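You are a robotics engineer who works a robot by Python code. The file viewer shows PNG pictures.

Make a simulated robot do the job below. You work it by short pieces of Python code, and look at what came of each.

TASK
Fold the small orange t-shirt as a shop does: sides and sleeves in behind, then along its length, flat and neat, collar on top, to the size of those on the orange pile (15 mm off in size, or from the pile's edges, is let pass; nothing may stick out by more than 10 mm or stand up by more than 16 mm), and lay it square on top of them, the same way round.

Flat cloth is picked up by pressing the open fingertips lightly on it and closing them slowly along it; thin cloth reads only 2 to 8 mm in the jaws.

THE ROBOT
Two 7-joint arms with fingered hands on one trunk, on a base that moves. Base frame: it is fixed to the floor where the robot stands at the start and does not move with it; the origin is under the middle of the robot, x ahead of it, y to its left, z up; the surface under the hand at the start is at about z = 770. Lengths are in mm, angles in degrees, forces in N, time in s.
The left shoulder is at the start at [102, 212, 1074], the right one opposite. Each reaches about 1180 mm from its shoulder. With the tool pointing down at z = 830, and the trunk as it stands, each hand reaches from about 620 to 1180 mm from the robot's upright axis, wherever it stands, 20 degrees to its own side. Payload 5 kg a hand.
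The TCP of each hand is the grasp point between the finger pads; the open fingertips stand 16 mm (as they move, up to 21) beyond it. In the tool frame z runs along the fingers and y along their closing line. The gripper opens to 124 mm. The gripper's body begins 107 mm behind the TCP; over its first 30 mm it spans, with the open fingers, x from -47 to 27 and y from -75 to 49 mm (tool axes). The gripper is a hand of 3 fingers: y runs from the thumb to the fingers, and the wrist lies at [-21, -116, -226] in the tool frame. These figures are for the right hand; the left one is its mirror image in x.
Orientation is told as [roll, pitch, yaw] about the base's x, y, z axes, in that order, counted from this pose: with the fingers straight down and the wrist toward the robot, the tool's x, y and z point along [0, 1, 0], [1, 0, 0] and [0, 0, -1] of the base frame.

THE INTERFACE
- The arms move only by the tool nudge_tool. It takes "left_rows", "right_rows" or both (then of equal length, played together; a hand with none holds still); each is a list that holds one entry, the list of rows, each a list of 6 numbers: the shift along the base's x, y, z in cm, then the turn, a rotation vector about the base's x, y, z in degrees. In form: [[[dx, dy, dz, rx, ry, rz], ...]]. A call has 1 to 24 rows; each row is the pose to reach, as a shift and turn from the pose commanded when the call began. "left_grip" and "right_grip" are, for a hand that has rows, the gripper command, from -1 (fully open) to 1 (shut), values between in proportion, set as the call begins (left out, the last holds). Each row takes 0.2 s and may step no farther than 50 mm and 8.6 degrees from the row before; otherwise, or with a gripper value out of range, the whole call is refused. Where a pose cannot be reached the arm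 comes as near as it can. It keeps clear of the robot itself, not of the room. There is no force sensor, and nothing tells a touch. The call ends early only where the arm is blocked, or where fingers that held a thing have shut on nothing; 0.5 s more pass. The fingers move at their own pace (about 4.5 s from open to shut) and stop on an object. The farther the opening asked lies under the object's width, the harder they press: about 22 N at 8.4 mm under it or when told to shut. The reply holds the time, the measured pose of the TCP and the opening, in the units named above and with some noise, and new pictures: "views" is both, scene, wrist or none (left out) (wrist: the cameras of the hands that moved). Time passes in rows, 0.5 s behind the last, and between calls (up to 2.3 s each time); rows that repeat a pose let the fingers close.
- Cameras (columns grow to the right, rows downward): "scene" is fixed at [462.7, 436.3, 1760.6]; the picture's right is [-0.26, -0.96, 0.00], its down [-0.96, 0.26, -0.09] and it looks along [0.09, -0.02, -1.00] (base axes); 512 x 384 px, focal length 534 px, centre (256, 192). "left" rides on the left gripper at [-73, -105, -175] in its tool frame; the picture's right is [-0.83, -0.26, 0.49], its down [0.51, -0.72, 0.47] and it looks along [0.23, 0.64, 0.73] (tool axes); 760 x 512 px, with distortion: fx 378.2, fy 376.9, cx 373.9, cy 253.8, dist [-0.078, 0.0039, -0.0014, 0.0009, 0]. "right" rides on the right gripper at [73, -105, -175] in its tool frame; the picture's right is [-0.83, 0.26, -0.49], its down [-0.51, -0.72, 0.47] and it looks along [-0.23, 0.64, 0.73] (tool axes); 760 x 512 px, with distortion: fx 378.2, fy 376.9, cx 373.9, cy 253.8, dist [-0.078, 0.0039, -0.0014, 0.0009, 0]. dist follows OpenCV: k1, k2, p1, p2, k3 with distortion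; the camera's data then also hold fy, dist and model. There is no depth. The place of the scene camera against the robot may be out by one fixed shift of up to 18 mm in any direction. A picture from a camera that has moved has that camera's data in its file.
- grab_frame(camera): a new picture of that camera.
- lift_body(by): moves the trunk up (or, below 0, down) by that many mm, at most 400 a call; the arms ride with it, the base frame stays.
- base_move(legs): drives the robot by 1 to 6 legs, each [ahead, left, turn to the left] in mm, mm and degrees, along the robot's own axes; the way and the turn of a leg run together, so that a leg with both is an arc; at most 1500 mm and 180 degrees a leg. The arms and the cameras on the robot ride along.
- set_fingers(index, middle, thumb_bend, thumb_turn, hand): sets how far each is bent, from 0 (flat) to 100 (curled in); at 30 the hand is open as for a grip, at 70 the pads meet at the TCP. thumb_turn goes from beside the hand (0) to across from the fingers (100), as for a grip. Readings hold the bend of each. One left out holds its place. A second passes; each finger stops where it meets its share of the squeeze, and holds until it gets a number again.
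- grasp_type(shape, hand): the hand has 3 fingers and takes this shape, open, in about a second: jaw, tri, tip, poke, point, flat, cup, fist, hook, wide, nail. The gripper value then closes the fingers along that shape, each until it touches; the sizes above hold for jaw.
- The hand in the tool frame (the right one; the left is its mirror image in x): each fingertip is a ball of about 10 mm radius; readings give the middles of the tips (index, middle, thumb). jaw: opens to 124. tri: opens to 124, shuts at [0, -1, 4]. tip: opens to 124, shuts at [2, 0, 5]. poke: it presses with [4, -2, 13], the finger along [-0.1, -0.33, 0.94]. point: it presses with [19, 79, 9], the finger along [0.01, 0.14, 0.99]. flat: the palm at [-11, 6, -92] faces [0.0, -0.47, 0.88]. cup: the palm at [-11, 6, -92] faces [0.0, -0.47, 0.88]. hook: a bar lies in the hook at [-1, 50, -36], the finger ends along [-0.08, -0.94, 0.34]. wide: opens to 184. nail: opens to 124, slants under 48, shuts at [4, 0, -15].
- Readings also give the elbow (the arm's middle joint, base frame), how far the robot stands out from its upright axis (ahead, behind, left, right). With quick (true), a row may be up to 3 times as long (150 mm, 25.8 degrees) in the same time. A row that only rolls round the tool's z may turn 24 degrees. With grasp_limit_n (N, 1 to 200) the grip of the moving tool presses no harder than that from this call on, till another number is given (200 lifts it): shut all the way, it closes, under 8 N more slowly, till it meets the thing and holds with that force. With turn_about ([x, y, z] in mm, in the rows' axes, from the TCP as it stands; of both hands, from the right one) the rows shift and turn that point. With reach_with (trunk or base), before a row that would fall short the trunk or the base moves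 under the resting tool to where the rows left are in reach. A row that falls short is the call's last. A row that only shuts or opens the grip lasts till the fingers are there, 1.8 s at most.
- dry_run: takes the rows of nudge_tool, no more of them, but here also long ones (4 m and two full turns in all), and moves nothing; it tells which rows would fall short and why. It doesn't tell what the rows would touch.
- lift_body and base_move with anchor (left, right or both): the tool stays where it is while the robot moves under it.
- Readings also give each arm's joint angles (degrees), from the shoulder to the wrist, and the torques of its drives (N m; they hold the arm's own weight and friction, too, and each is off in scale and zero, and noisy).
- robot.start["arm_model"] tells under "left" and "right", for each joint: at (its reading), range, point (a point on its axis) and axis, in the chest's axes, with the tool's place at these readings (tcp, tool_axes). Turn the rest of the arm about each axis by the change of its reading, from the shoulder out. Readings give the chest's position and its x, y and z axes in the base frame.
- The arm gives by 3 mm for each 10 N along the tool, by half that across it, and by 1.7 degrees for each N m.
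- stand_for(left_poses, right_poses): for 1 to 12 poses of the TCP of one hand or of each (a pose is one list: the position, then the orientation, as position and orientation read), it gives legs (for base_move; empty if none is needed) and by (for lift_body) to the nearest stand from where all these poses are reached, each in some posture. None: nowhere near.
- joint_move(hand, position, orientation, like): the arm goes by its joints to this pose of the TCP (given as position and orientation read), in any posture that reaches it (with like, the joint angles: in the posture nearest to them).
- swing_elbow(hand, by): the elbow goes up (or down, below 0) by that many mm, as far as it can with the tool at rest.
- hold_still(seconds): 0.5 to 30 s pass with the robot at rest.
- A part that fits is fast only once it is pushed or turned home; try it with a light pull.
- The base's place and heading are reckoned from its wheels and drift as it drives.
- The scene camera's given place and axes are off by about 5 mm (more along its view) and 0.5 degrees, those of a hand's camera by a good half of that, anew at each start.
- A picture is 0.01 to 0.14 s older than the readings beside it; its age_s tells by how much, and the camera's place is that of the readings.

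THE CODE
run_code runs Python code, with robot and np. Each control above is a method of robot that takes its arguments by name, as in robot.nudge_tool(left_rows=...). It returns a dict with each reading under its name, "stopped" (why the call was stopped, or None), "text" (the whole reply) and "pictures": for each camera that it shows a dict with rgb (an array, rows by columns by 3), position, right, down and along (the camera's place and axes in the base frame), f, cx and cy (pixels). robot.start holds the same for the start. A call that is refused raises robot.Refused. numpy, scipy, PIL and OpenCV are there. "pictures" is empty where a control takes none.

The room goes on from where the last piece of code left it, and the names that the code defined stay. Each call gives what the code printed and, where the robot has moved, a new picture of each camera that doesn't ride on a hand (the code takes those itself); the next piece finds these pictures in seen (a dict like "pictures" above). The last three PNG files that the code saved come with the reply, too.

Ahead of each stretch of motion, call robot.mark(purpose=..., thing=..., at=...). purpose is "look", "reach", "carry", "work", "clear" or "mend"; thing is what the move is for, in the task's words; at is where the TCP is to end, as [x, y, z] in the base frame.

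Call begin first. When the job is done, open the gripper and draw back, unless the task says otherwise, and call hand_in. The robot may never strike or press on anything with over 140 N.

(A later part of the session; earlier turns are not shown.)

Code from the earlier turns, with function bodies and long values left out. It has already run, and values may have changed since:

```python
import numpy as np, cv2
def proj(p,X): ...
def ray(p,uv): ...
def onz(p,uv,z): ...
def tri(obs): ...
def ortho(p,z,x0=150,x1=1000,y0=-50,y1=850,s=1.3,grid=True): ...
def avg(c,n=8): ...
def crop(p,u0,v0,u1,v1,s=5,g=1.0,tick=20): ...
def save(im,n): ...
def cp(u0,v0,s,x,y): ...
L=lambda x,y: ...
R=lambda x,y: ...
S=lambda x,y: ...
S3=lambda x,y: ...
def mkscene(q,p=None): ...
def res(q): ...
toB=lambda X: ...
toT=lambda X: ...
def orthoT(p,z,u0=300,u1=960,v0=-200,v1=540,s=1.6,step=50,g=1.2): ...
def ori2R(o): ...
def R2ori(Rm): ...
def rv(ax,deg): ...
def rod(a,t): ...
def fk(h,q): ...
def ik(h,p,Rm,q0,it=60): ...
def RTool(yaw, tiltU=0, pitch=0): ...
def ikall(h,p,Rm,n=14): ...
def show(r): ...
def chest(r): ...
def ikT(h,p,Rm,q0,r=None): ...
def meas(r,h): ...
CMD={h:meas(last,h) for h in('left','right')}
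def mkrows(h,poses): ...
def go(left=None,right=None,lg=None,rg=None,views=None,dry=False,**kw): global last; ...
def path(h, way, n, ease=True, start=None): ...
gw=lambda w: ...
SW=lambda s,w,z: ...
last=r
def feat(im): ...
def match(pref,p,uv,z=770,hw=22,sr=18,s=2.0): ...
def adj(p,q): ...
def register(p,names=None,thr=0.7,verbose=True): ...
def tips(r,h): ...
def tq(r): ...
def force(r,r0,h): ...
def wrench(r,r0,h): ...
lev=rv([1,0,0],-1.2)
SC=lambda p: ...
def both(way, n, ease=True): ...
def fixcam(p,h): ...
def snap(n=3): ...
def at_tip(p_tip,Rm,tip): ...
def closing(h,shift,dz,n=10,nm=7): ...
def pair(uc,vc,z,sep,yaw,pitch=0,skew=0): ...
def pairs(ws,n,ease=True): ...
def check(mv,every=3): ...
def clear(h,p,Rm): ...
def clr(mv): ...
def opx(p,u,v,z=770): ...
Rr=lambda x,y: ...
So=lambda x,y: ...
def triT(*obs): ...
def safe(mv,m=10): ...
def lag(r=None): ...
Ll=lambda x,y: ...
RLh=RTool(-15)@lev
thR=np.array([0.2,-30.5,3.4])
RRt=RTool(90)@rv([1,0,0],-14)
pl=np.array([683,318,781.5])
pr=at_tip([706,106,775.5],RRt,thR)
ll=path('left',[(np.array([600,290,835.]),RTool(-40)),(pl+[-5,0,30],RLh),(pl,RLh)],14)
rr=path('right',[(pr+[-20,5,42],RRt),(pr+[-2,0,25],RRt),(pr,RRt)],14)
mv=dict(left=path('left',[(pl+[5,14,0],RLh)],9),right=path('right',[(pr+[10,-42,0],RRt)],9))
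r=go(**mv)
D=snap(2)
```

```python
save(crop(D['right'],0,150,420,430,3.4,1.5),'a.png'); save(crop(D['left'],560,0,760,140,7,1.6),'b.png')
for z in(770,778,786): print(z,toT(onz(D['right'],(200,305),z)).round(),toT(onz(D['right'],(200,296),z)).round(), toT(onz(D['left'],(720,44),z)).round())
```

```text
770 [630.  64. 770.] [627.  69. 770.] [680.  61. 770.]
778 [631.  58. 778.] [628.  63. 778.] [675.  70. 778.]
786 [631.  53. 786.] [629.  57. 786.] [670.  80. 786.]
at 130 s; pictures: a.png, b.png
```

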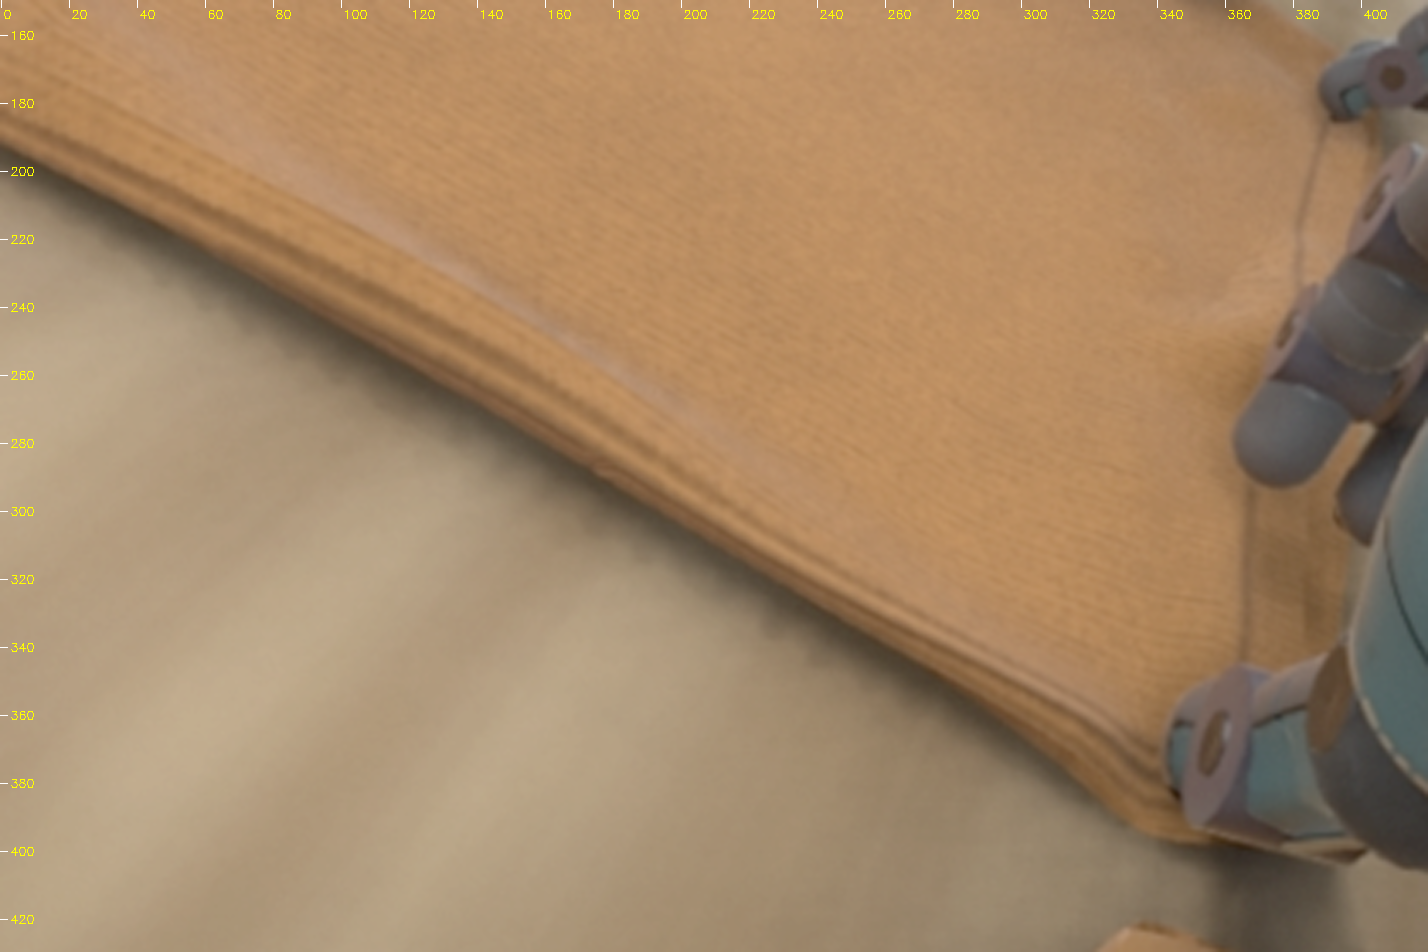

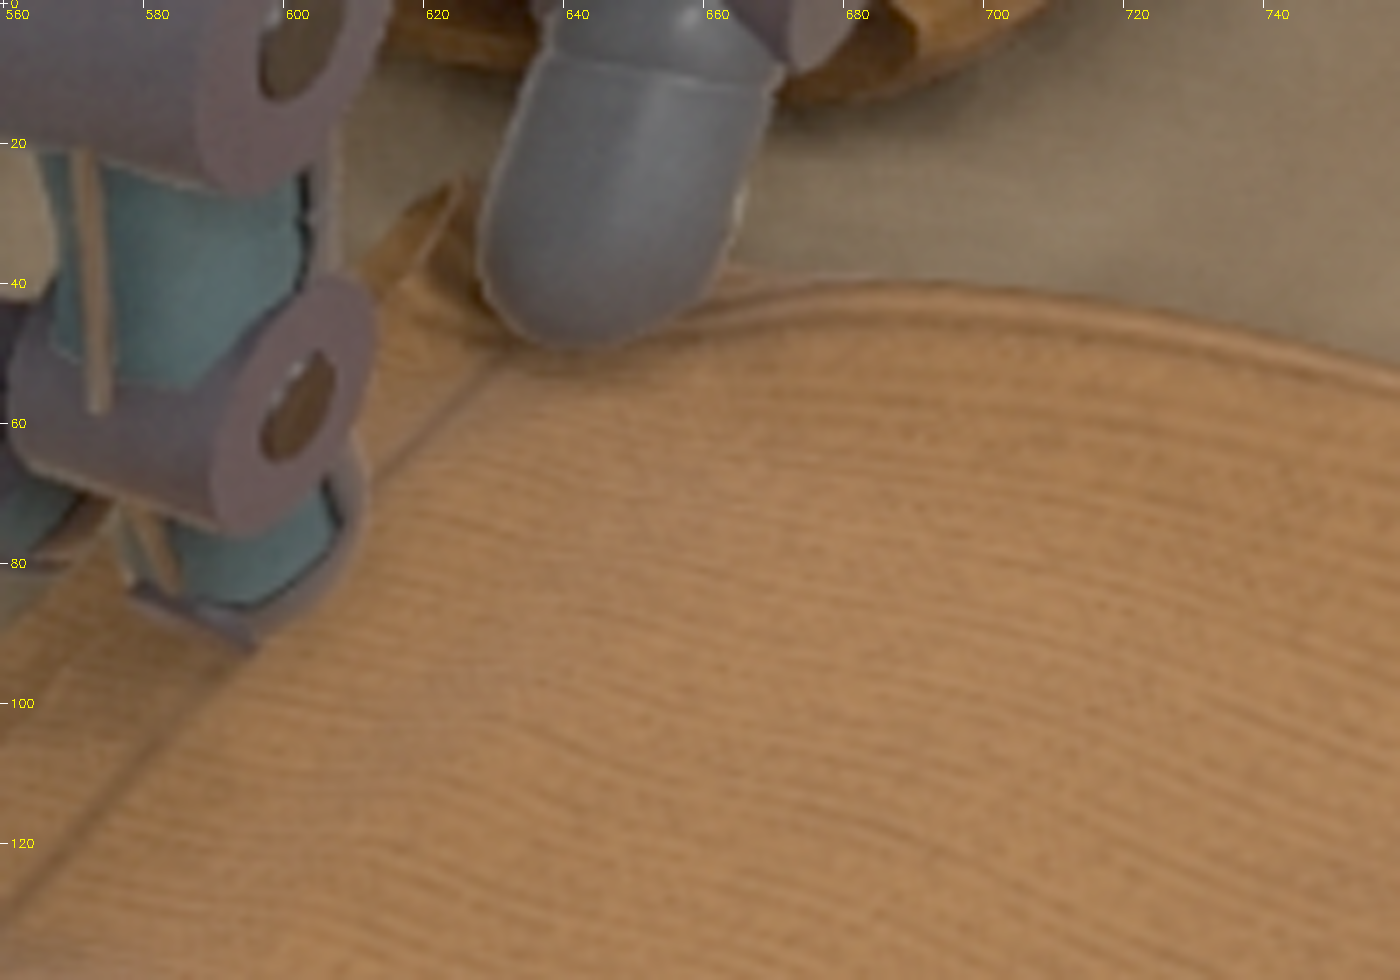

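```python
RLc=RTool(-60)@lev; RRh=RTool(90)@lev
pl=np.array([459,24,781.5]); pr=np.array([692,75,780.])
ll=path('left',[(CMD['left'][0]+[0,0,35],CMD['left'][1]),(np.array([570,190,860.]),RTool(-40)),(pl+[0,15,60],RLc)],16)
rr=path('right',[(CMD['right'][0]+[0,2,25],CMD['right'][1]),(pr+[0,0,28],RRh)],8); rr+=[rr[-1]]*8
mv=dict(left=ll,right=rr); safe(mv)
robot.mark(purpose='reach',thing='small orange t-shirt, right cuff and right side seam',at=list(toB(pl)))
r=go(**mv)
D=snap(2)
save(orthoT(D['scene'],770,310,860,-80,480,s=2.0),'a.png')
save(np.hstack([orthoT(D['left'],773,380,600,-60,160,s=3.5,step=20),orthoT(D['right'],774,560,780,0,220,s=3.5,step=20)]),'b.png')
```

```text
left {'shelf': 52, 'wall': 183, 'table': 70}
right {'shelf': 227, 'wall': 136, 'table': 52}
left 0/57 0/51 0/36 0/29 0/27 [ 84.  34. -72. 117.  61. -62.   5.] [ 199.  535. 1006.]
right 0/50 0/48 0/48 0/48 0/48 [ 84.  34. -58.  79.  88. -67. -47.] [ 393. -351. 1014.]
left T [459.   38.7 842. ] ori [-0.1, -1.1, -45.5] w 38.0 q [ 78.  33. -66. 118.  59. -66.   2.] elb [187. 520. 971.]
right T [691.   74.7 809.2] ori [0.0, -1.4, 104.4] w 38.5 q [ 87.  36. -63.  79.  91. -64. -46.] elb [ 401. -361. 1032.]
t 133.8 stopped None
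at 134 s; pictures: scene, a.png, b.png
```

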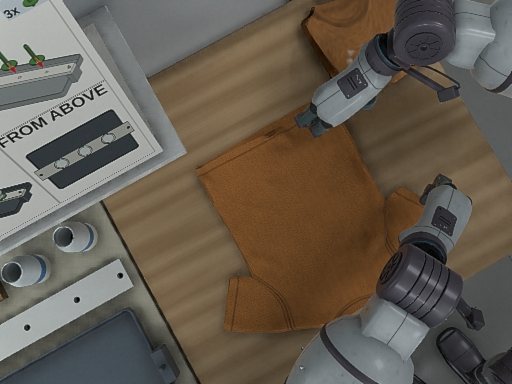

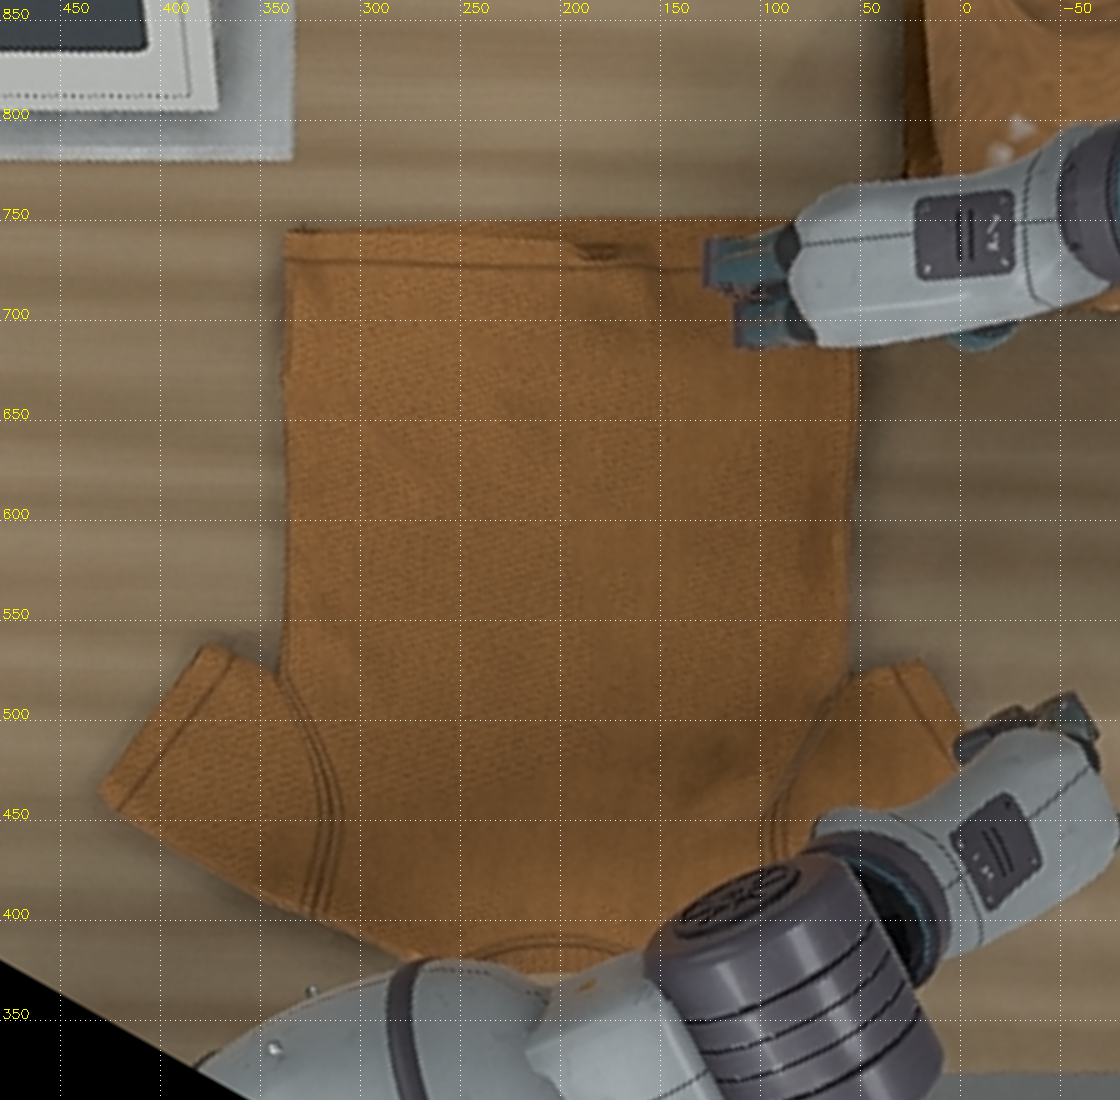

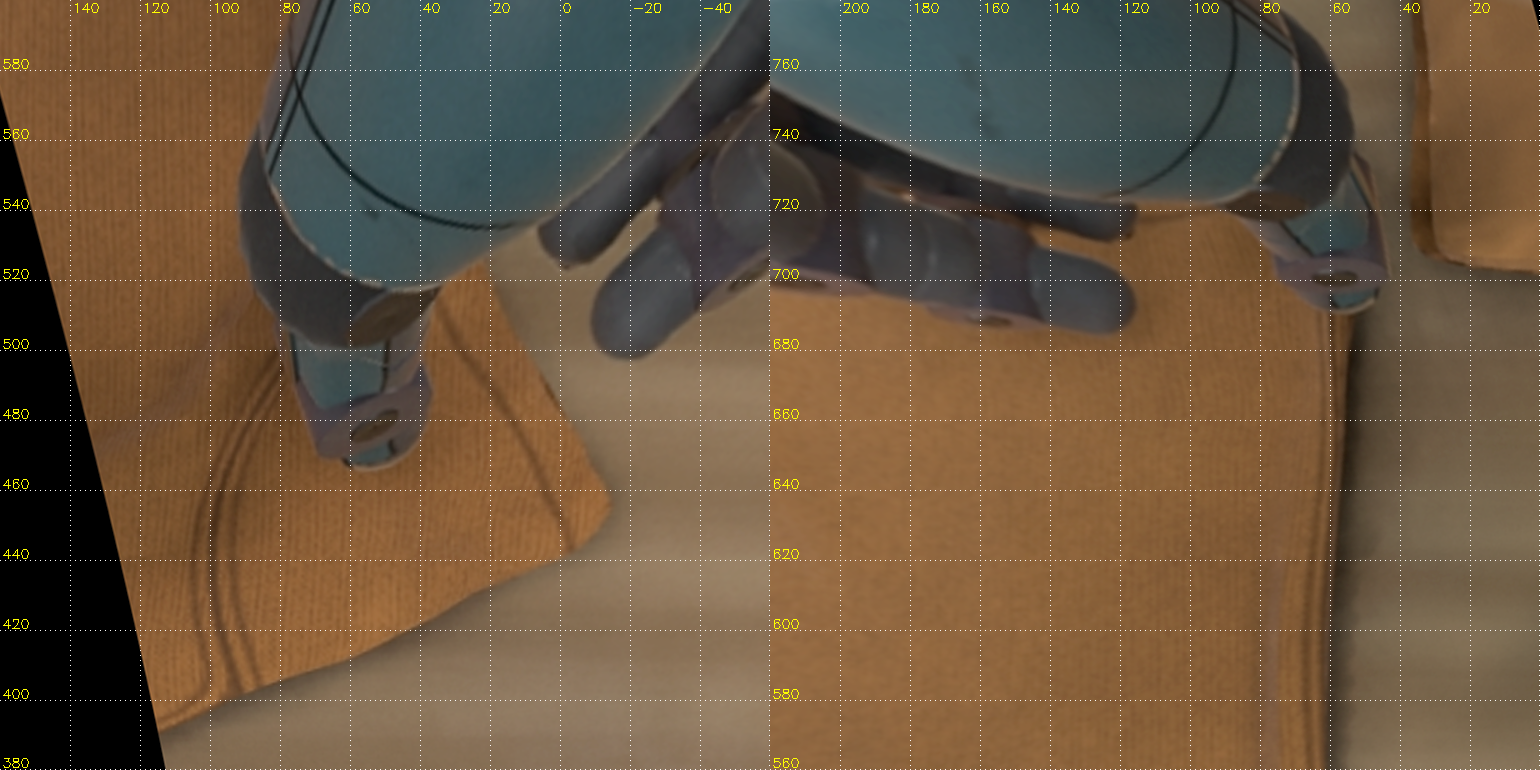

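```python
pl=np.array([454,28,782.]); pr=np.array([687,71,779.5])
mv=dict(left=path('left',[(pl+[0,2,20],RLc),(pl,RLc)],6),right=path('right',[(pr+[0,0,12],RRh),(pr,RRh)],6)); safe(mv)
robot.mark(purpose='reach',thing='small orange t-shirt, right cuff and right side seam',at=list(toB(pl)))
r=go(**mv); lag()
lg_=[meas(r,h)[0][2]-CMD[h][0][2] for h in('left','right')]
ll=closing('left',-13,float(np.clip(lg_[0]-3.5,-4,3))); rr=closing('right',12,float(np.clip(lg_[1]-4.0,-4,3)))
robot.mark(purpose='work',thing='small orange t-shirt, pinch the right side',at=list(toB(rr[-1][0])))
r=go(left=ll,right=rr,lg=1,rg=1); tq(r); lag()
D=snap(2)
save(np.hstack([crop(D['left'],290,240,490,440,4,1.6),crop(D['right'],250,240,450,440,4,1.6)]),'a.png')
save(orthoT(D['scene'],770,310,860,-80,480,s=2.0),'b.png')
```

```text
left {'shelf': 278, 'wall': 431, 'table': 51}
right {'shelf': 232, 'wall': 162, 'table': 49}
left 0/27 0/29 0/29 [ 77.  33. -71. 115.  55. -60.   2.] [179. 517. 960.]
right 0/49 0/49 0/49 [ 82.  34. -58.  78.  87. -66. -48.] [ 385. -353.  998.]
left T [453.5  27.9 785.8] ori [0.0, -0.9, -45.5] w 38.5 q [ 75.  32. -69. 115.  55. -63.   1.] elb [174. 510. 948.]
right T [685.9  71.  783.8] ori [-0.1, -1.3, 104.4] w 39.0 q [ 85.  36. -64.  79.  90. -62. -48.] elb [ 394. -362. 1021.]
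t 135.4 stopped None
 lag left [-0.5 -0.1  3.8]
 lag right [-1.1  0.   4.3]
left T [447.   38.8 786.1] ori [0.0, -1.0, -45.5] w 0.0 q [ 74.  33. -68. 116.  55. -62.   1.] elb [165. 520. 950.]
right T [685.3  82.3 784.7] ori [-0.1, -1.3, 104.4] w 0.0 q [ 86.  35. -64.  78.  90. -62. -47.] elb [ 398. -355. 1023.]
t 137.7 stopped None
  left [29.65, 4.33, 9.14, 6.22, -0.26, 0.04, -0.03] [70.0, 71.0, 69.0, 100.0] [[-8.9, 3.9, 5.2], [15.8, 1.9, 4.3], [-0.4, -13.8, 4.3]]
  right [40.82, 3.99, 13.47, 7.59, 0.09, 0.75, 0.18] [69.0, 71.0, 70.0, 100.0] [[8.8, 5.3, 6.5], [-16.7, 4.1, 4.7], [0.1, -12.6, 5.0]]
 lag left [-0.5 -0.4  3.8]
 lag right [-1.7 -0.7  4.9]
at 138 s; pictures: scene, a.png, b.png
```

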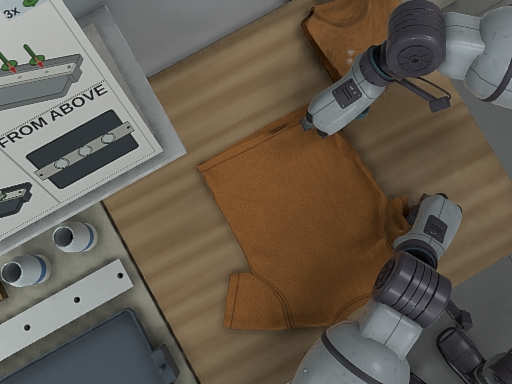

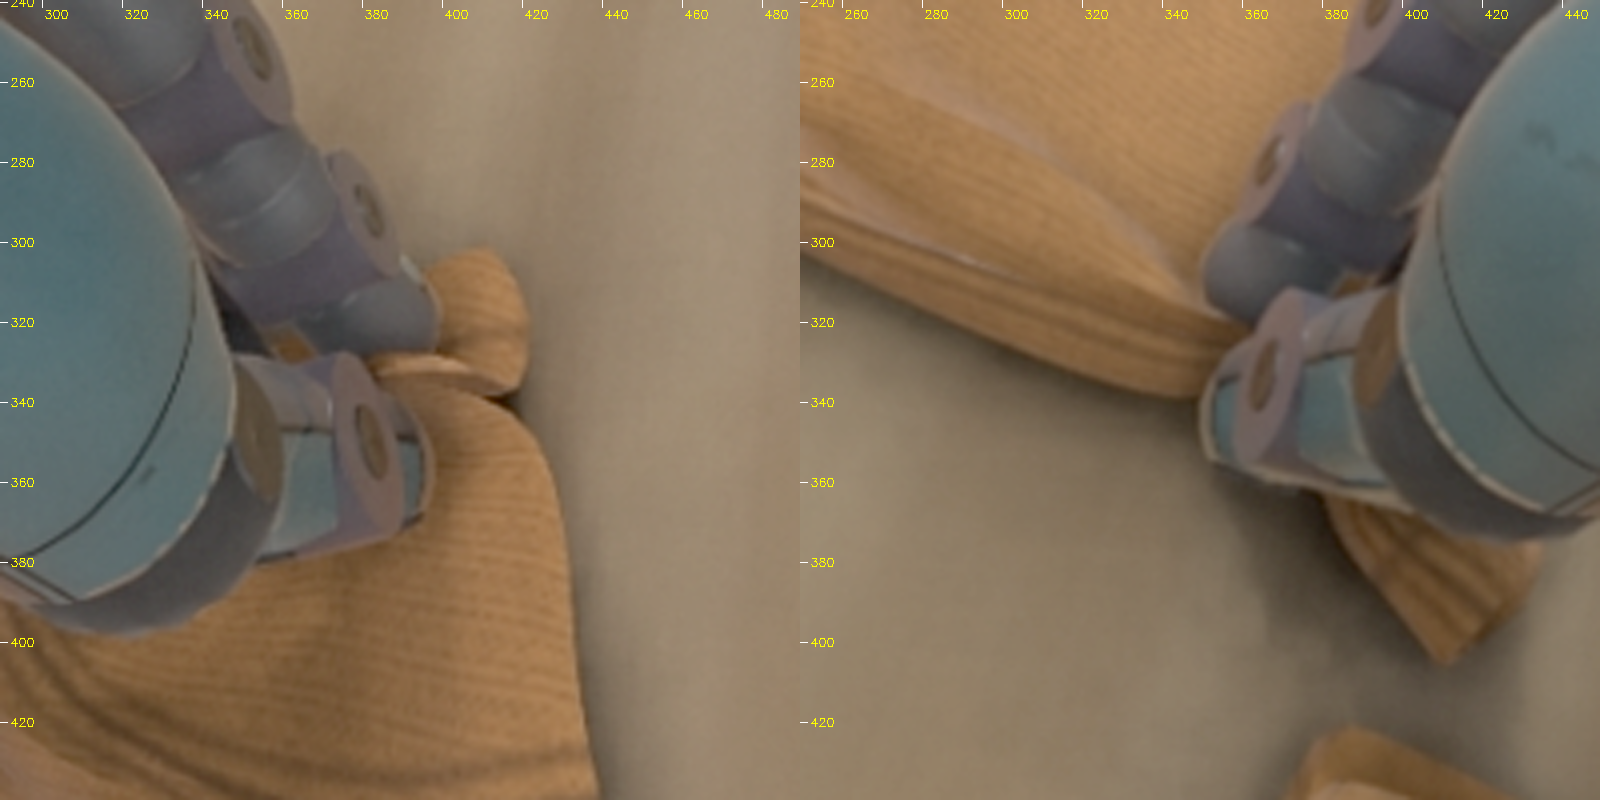

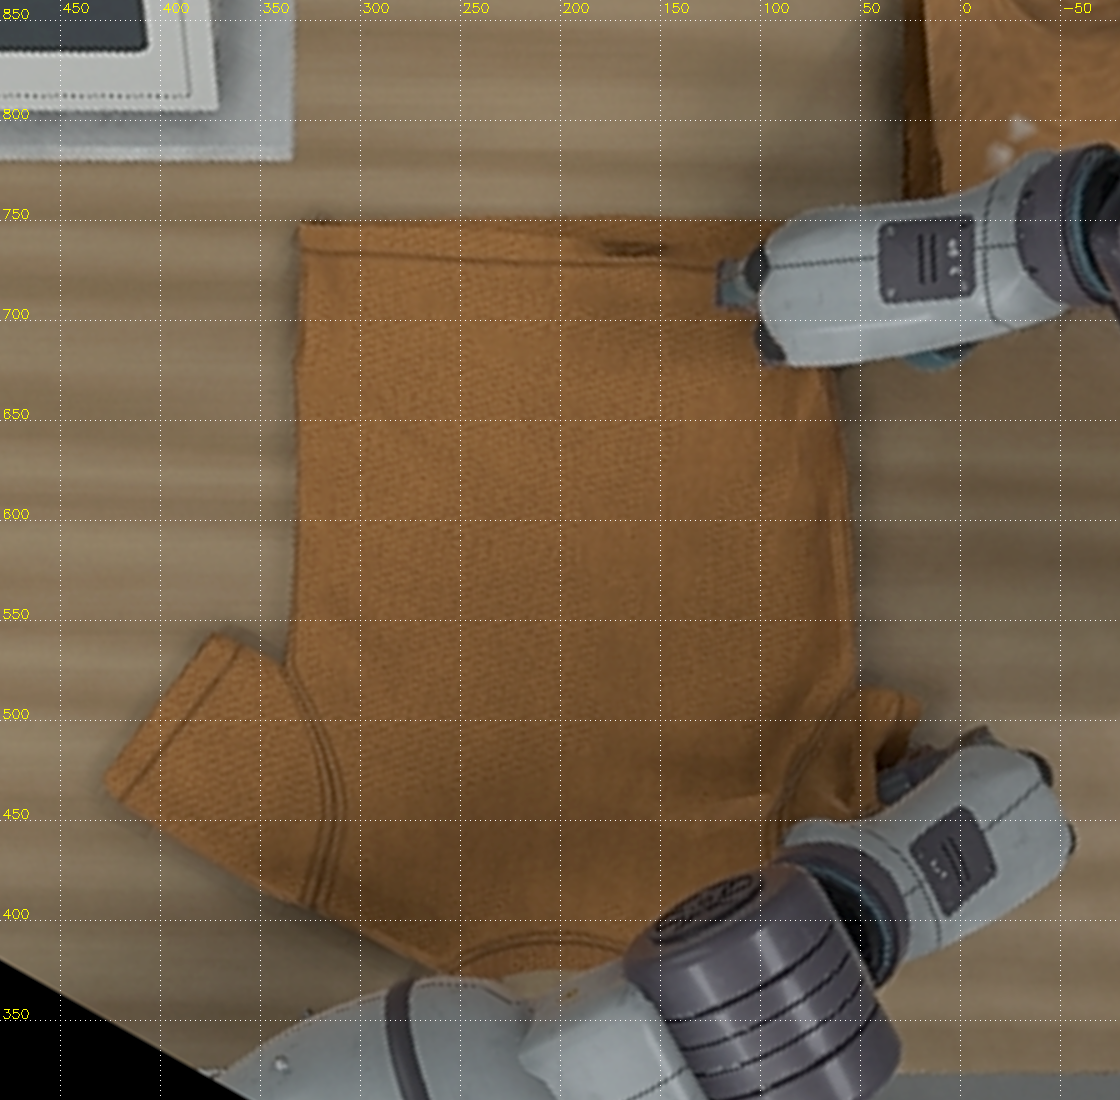

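```python
X_=[1,0,0]
RT2=lambda yaw,th:RTool(yaw)@rv(X_,th)
ll=path('left',[(np.array([448,58,818.]),RT2(-65,-5)),(np.array([450,115,845.]),RT2(-85,-16)),(np.array([451,165,830.]),RT2(-102,-27)),(np.array([451,188,808.]),RT2(-110,-32))],15)
rr=path('right',[(np.array([686,90,800.]),RT2(90,6)),(np.array([685,112,814.]),RT2(90,20)),(np.array([685,134,810.]),RT2(90,32)),(np.array([685,146,802.]),RT2(90,38))],15)
mv=dict(left=ll,right=rr); safe(mv)
robot.mark(purpose='work',thing='small orange t-shirt, fold the right side and sleeve in',at=list(toB(ll[-1][0])))
r=go(**mv); tq(r); lag()
D=snap(2)
save(np.hstack([D[c]['rgb'] for c in('left','right')]),'a.png')
save(orthoT(D['scene'],770,310,860,-80,480,s=2.0),'b.png')
```

```text
left {'shelf': 132, 'wall': 328, 'table': 46}
right {'shelf': 64, 'wall': 165, 'table': 54}
left 0/28 0/28 0/38 0/31 0/27 [ 68.  35. -49.  87. 120. -88. -86.] [128. 534. 935.]
right 0/50 0/46 0/39 0/33 0/32 [104.  14. -88.  62.  78. -83. -29.] [ 462. -170. 1116.]
left T [450.6 187.5 808.7] ori [-0.1, -31.9, -95.5] w 0.0 q [ 72.  38. -55.  87. 124. -85. -88.] elb [135. 552. 958.]
right T [684.1 145.  803. ] ori [-0.3, 37.9, 104.1] w 0.0 q [101.  14. -82.  63.  73. -86. -29.] elb [ 458. -173. 1096.]
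t 141.4 stopped None
  left [37.04, 10.15, 12.24, 8.12, 1.51, -0.7, 0.16] [69.0, 71.0, 69.0, 100.0] [[-8.9, 3.9, 5.2], [15.8, 1.9, 4.3], [-0.4, -13.8, 4.3]]
  right [52.01, 0.36, 16.91, 6.57, -0.09, 0.19, 0.08] [70.0, 71.0, 70.0, 100.0] [[8.6, 6.0, 5.9], [-14.8, 3.3, 2.9], [0.6, -12.6, 4.2]]
 lag left [-0.4 -0.5  0.7]
 lag right [-0.9 -1.   1. ]
at 142 s; pictures: scene, a.png, b.png
```

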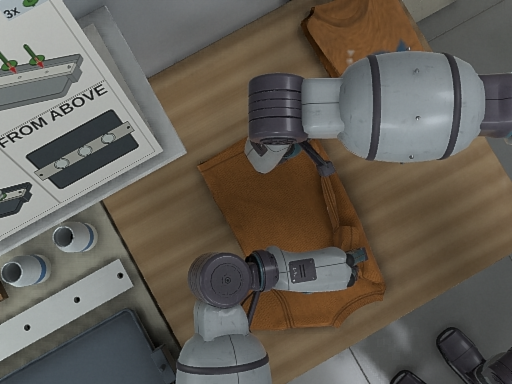

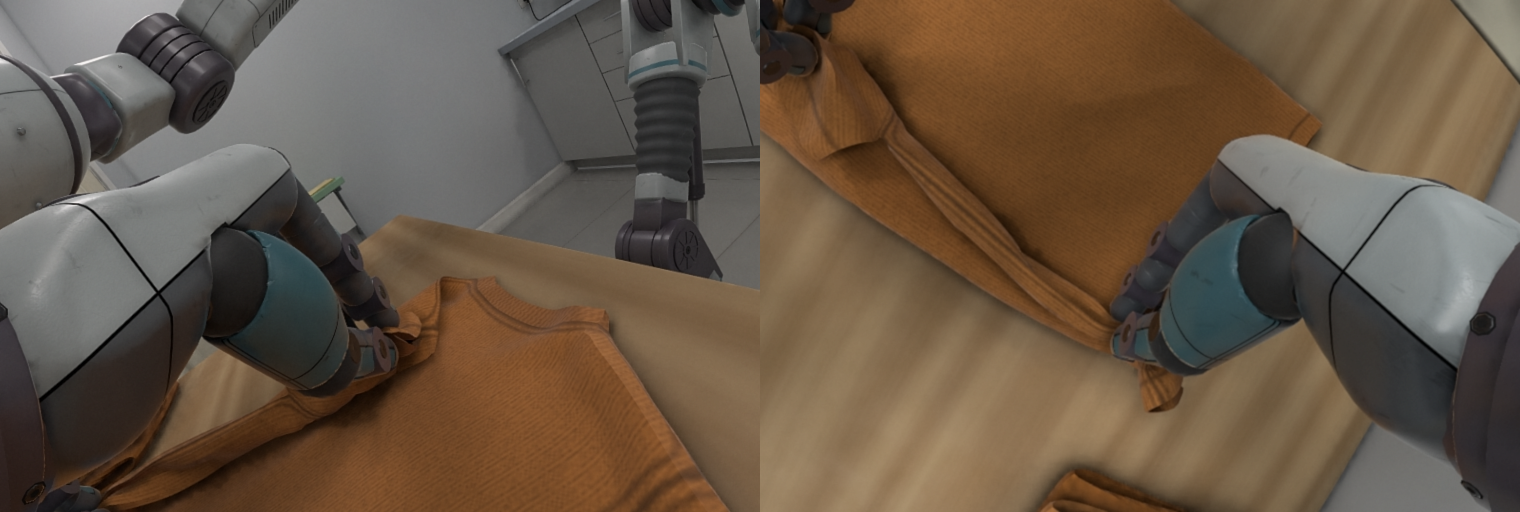

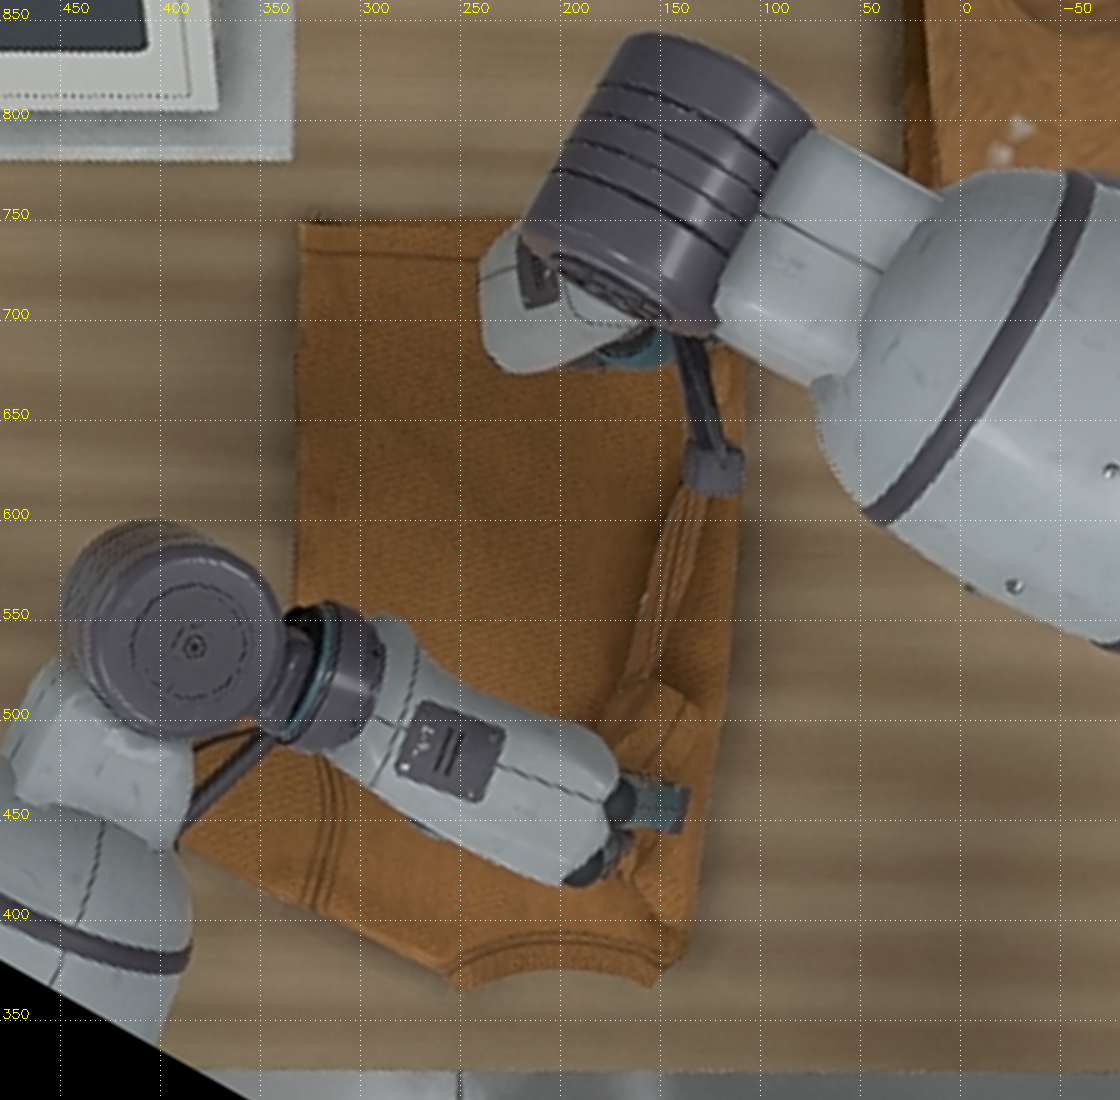

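```python
pl,RlA=CMD['left']; pr,RrA=CMD['right']
mv=dict(left=path('left',[(pl+[-5,-18,-3],RlA)],5),right=path('right',[(pr+[3,18,-2],RrA)],5)); safe(mv)
robot.mark(purpose='work',thing='small orange t-shirt, set the right fold on its line',at=list(toB(mv['left'][-1][0])))
r=go(**mv)
pl,RlA=CMD['left']
ll=[(pl+[0,1,3],RlA),(pl+[0,3,7],RlA),(pl+[0,6,12],RlA)]; ll+=path('left',[(pl+[0,25,40],RT2(-100,-20)),(pl+[0,40,70],RT2(-90,-8))],6,start=ll[-1])
r=go(left=ll,lg=gw(40))
D=snap(2)
save(np.hstack([D[c]['rgb'] for c in('left','right')]),'a.png')
save(orthoT(D['scene'],770,310,860,-80,480,s=2.0),'b.png')
```

```text
left {'shelf': 133, 'wall': 328, 'table': 43}
right {'shelf': 45, 'wall': 164, 'table': 72}
left 0/27 0/28 [ 67.  35. -49.  88. 119. -87. -85.] [128. 528. 927.]
right 0/32 0/32 [104.  11. -88.  59.  78. -83. -30.] [ 462. -150. 1113.]
left T [446.3 170.3 804.9] ori [-0.1, -31.8, -95.5] w 0.0 q [ 72.  37. -56.  88. 123. -83. -87.] elb [136. 545. 952.]
right T [686.5 163.7 801. ] ori [-0.3, 37.8, 104.1] w 0.0 q [101.  12. -82.  60.  73. -86. -30.] elb [ 458. -152. 1095.]
t 143.0 stopped None
left T [445.9 210.6 875.5] ori [0.1, -8.2, -75.4] w 40.0 q [ 80.  49. -59. 109. 102. -70. -54.] elb [ 109.  614. 1031.]
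right T [686.9 164.2 800.4] ori [-0.3, 37.8, 104.1] w 0.0 q [101.  11. -82.  60.  73. -86. -30.] elb [ 458. -152. 1095.]
t 145.3 stopped None
at 145 s; pictures: scene, a.png, b.png
```

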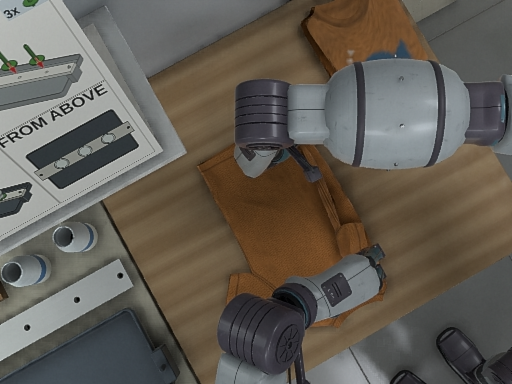

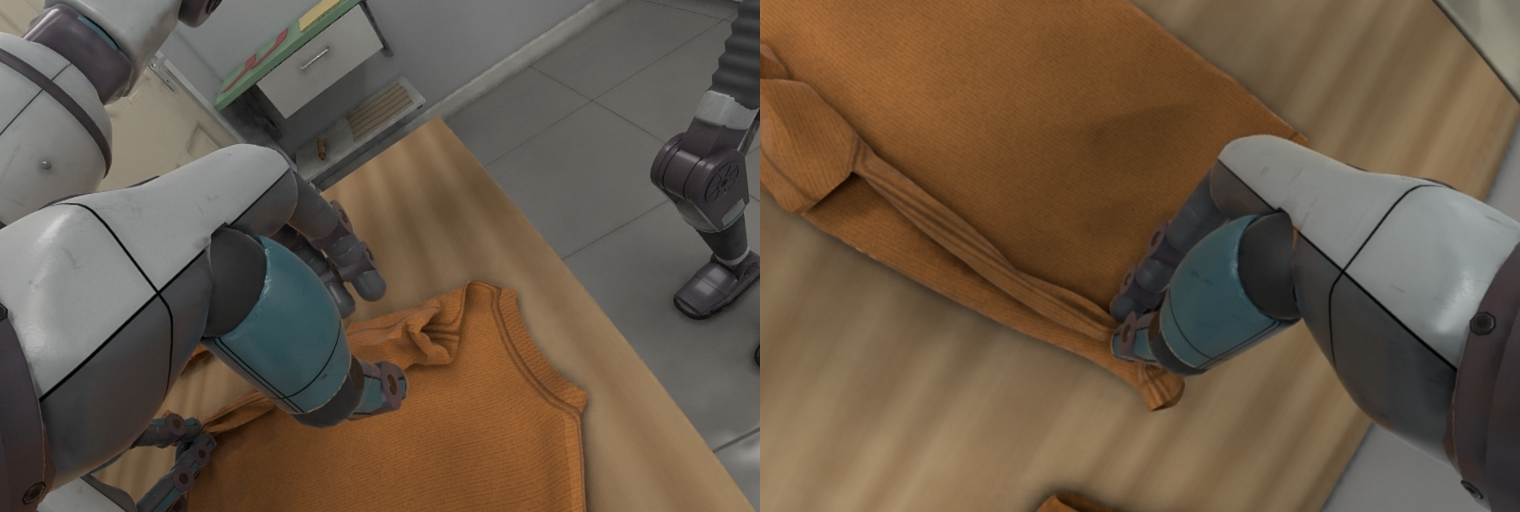

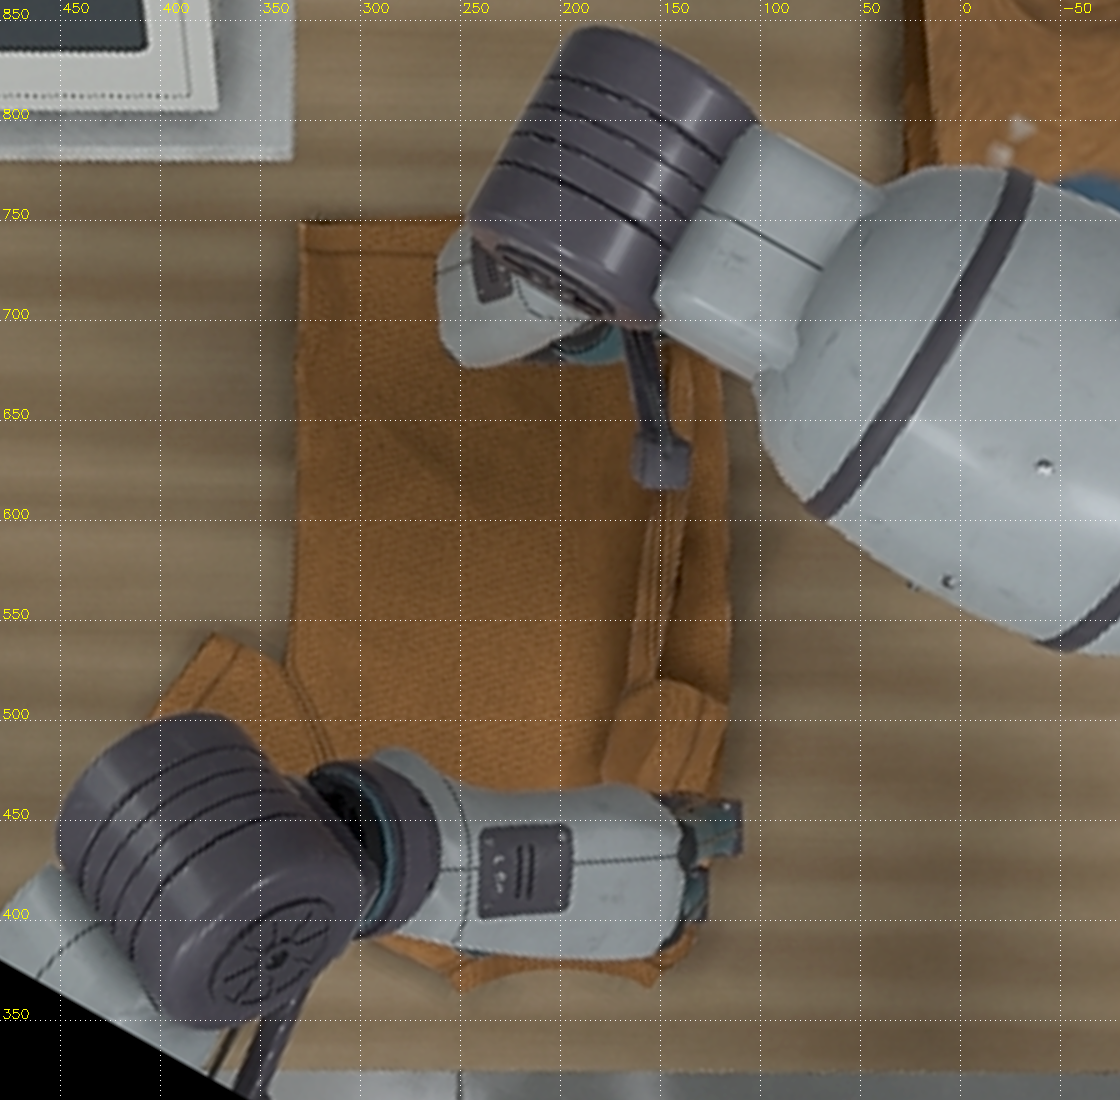

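```python
D=snap(4)
save(crop(D['left'],330,260,530,400,7,1.6),'a.png'); save(crop(D['right'],0,20,200,260,5,1.5),'b.png')
save(orthoT(D['scene'],770,350,560,90,260,s=5,step=20),'c.png')
```

```text
at 145 s; pictures: a.png, b.png, c.png
```

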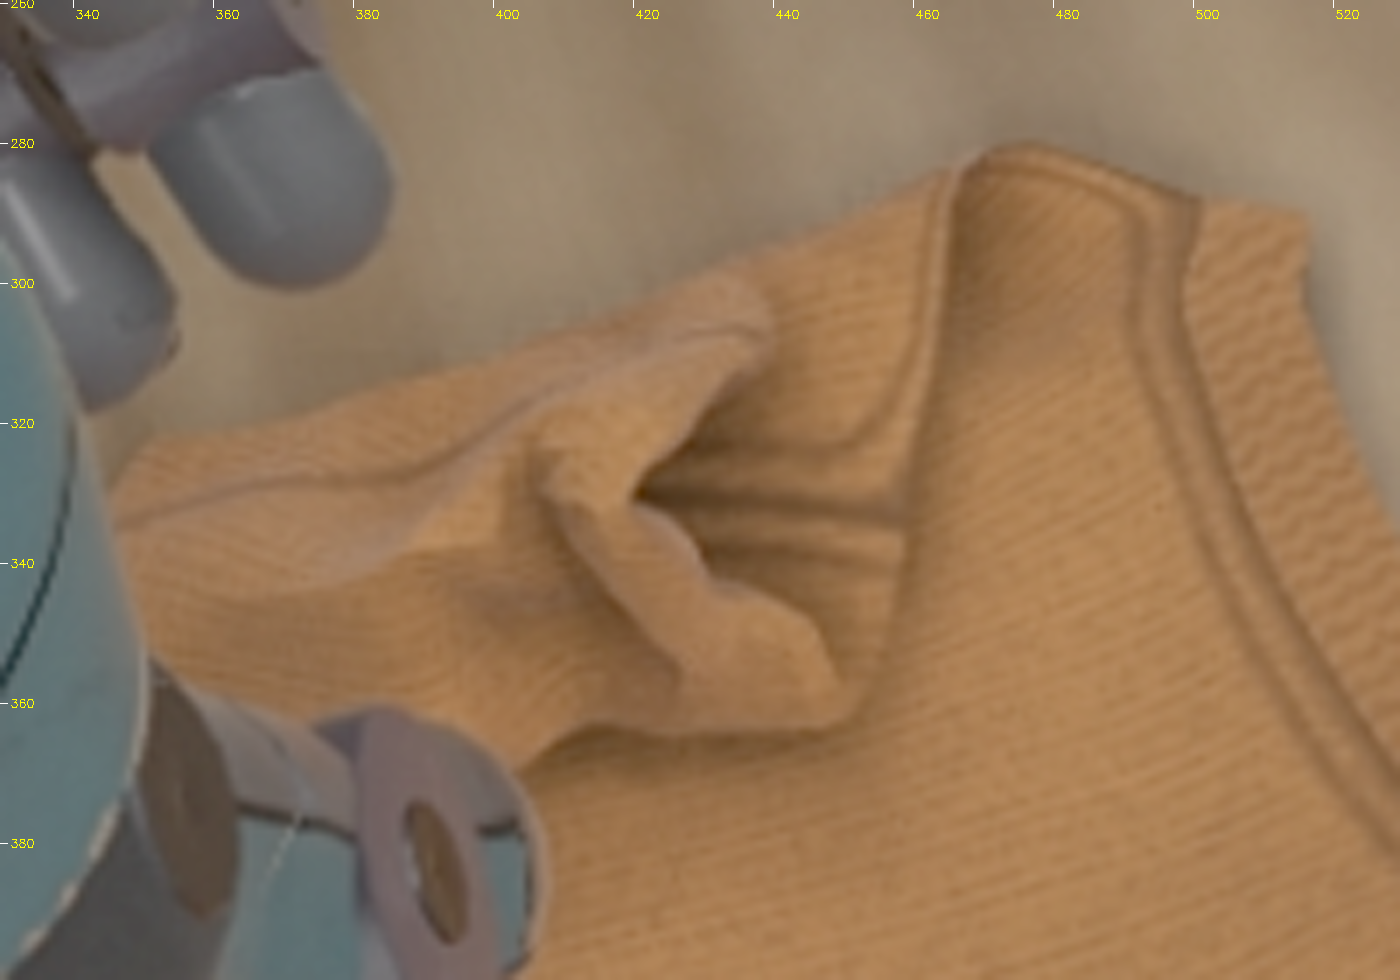

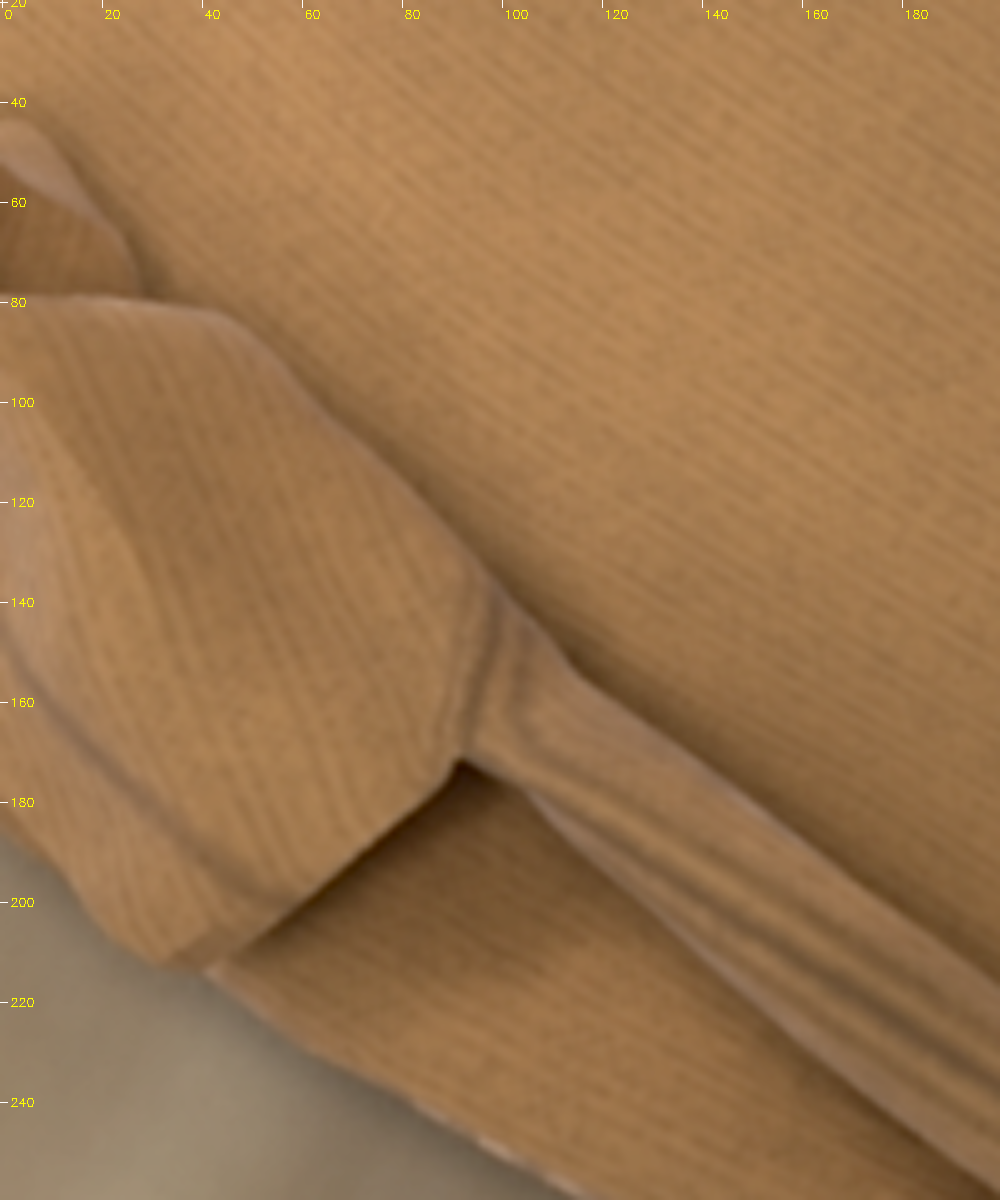

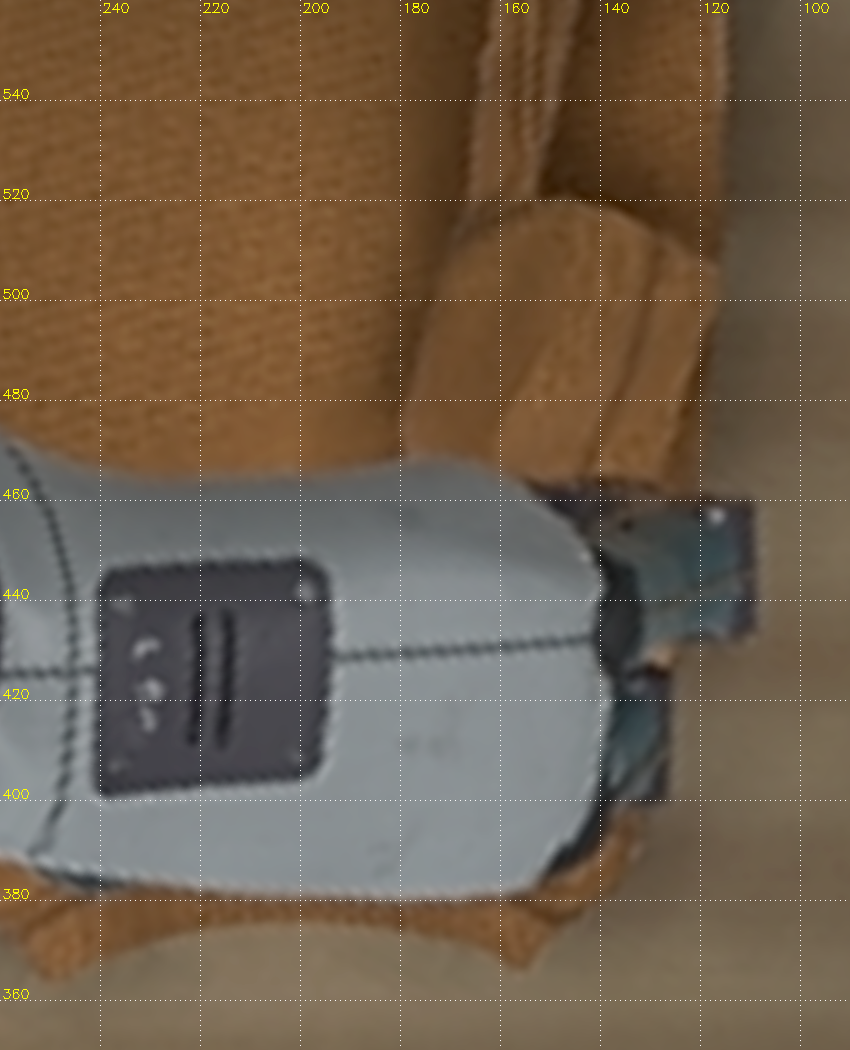

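```python
triT((D['right'],cp(0,20,5,165,965)),(D['scene'],opx(D['scene'],506,117)))
triT((D['right'],cp(0,20,5,300,890)),(D['scene'],opx(D['scene'],514,129)))
triT((D['right'],cp(0,20,5,462,758)),(D['scene'],opx(D['scene'],520,152)))
triT((D['right'],cp(0,20,5,15,125)),(D['left'],cp(330,260,7,835,720)))
triT((D['left'],cp(330,260,7,1000,145)),(D['scene'],opx(D['scene'],388,133)))
for z in(788,795,802):
    print(z,[toT(onz(D['left'],cp(330,260,7,x,y),z)).round().tolist() for x,y in((740,255),(560,335),(300,425),(150,440),(560,470))])
print([toT(onz(D['right'],cp(0,20,5,0,815),z)).round().tolist() for z in(788,795,802)])
```

```text
[507.3 124.1 796.8] [[-1.7, 4.0], [-0.9, 0.7]]
[515.3 136.8 798.2] [[-2.9, 5.0], [-1.3, 0.9]]
[521.4 157.4 797.3] [[-1.6, 2.0], [-0.6, 0.3]]
[433.8 190.8 771.8] [[2.2, -0.6], [-0.0, -1.5]]
[388.7 133.5 772.8] [[0.1, -0.2], [-0.1, -0.1]]
788 [[421.0, 141.0, 788.0], [445.0, 138.0, 788.0], [481.0, 131.0, 788.0], [503.0, 120.0, 788.0], [450.0, 156.0, 788.0]]
795 [[419.0, 147.0, 795.0], [443.0, 144.0, 795.0], [478.0, 137.0, 795.0], [499.0, 127.0, 795.0], [448.0, 162.0, 795.0]]
802 [[418.0, 153.0, 802.0], [441.0, 150.0, 802.0], [475.0, 143.0, 802.0], [495.0, 133.0, 802.0], [446.0, 167.0, 802.0]]
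[[481.0, 129.0, 788.0], [485.0, 130.0, 795.0], [490.0, 132.0, 802.0]]
at 145 s; pictures: none, as the robot has not moved
```

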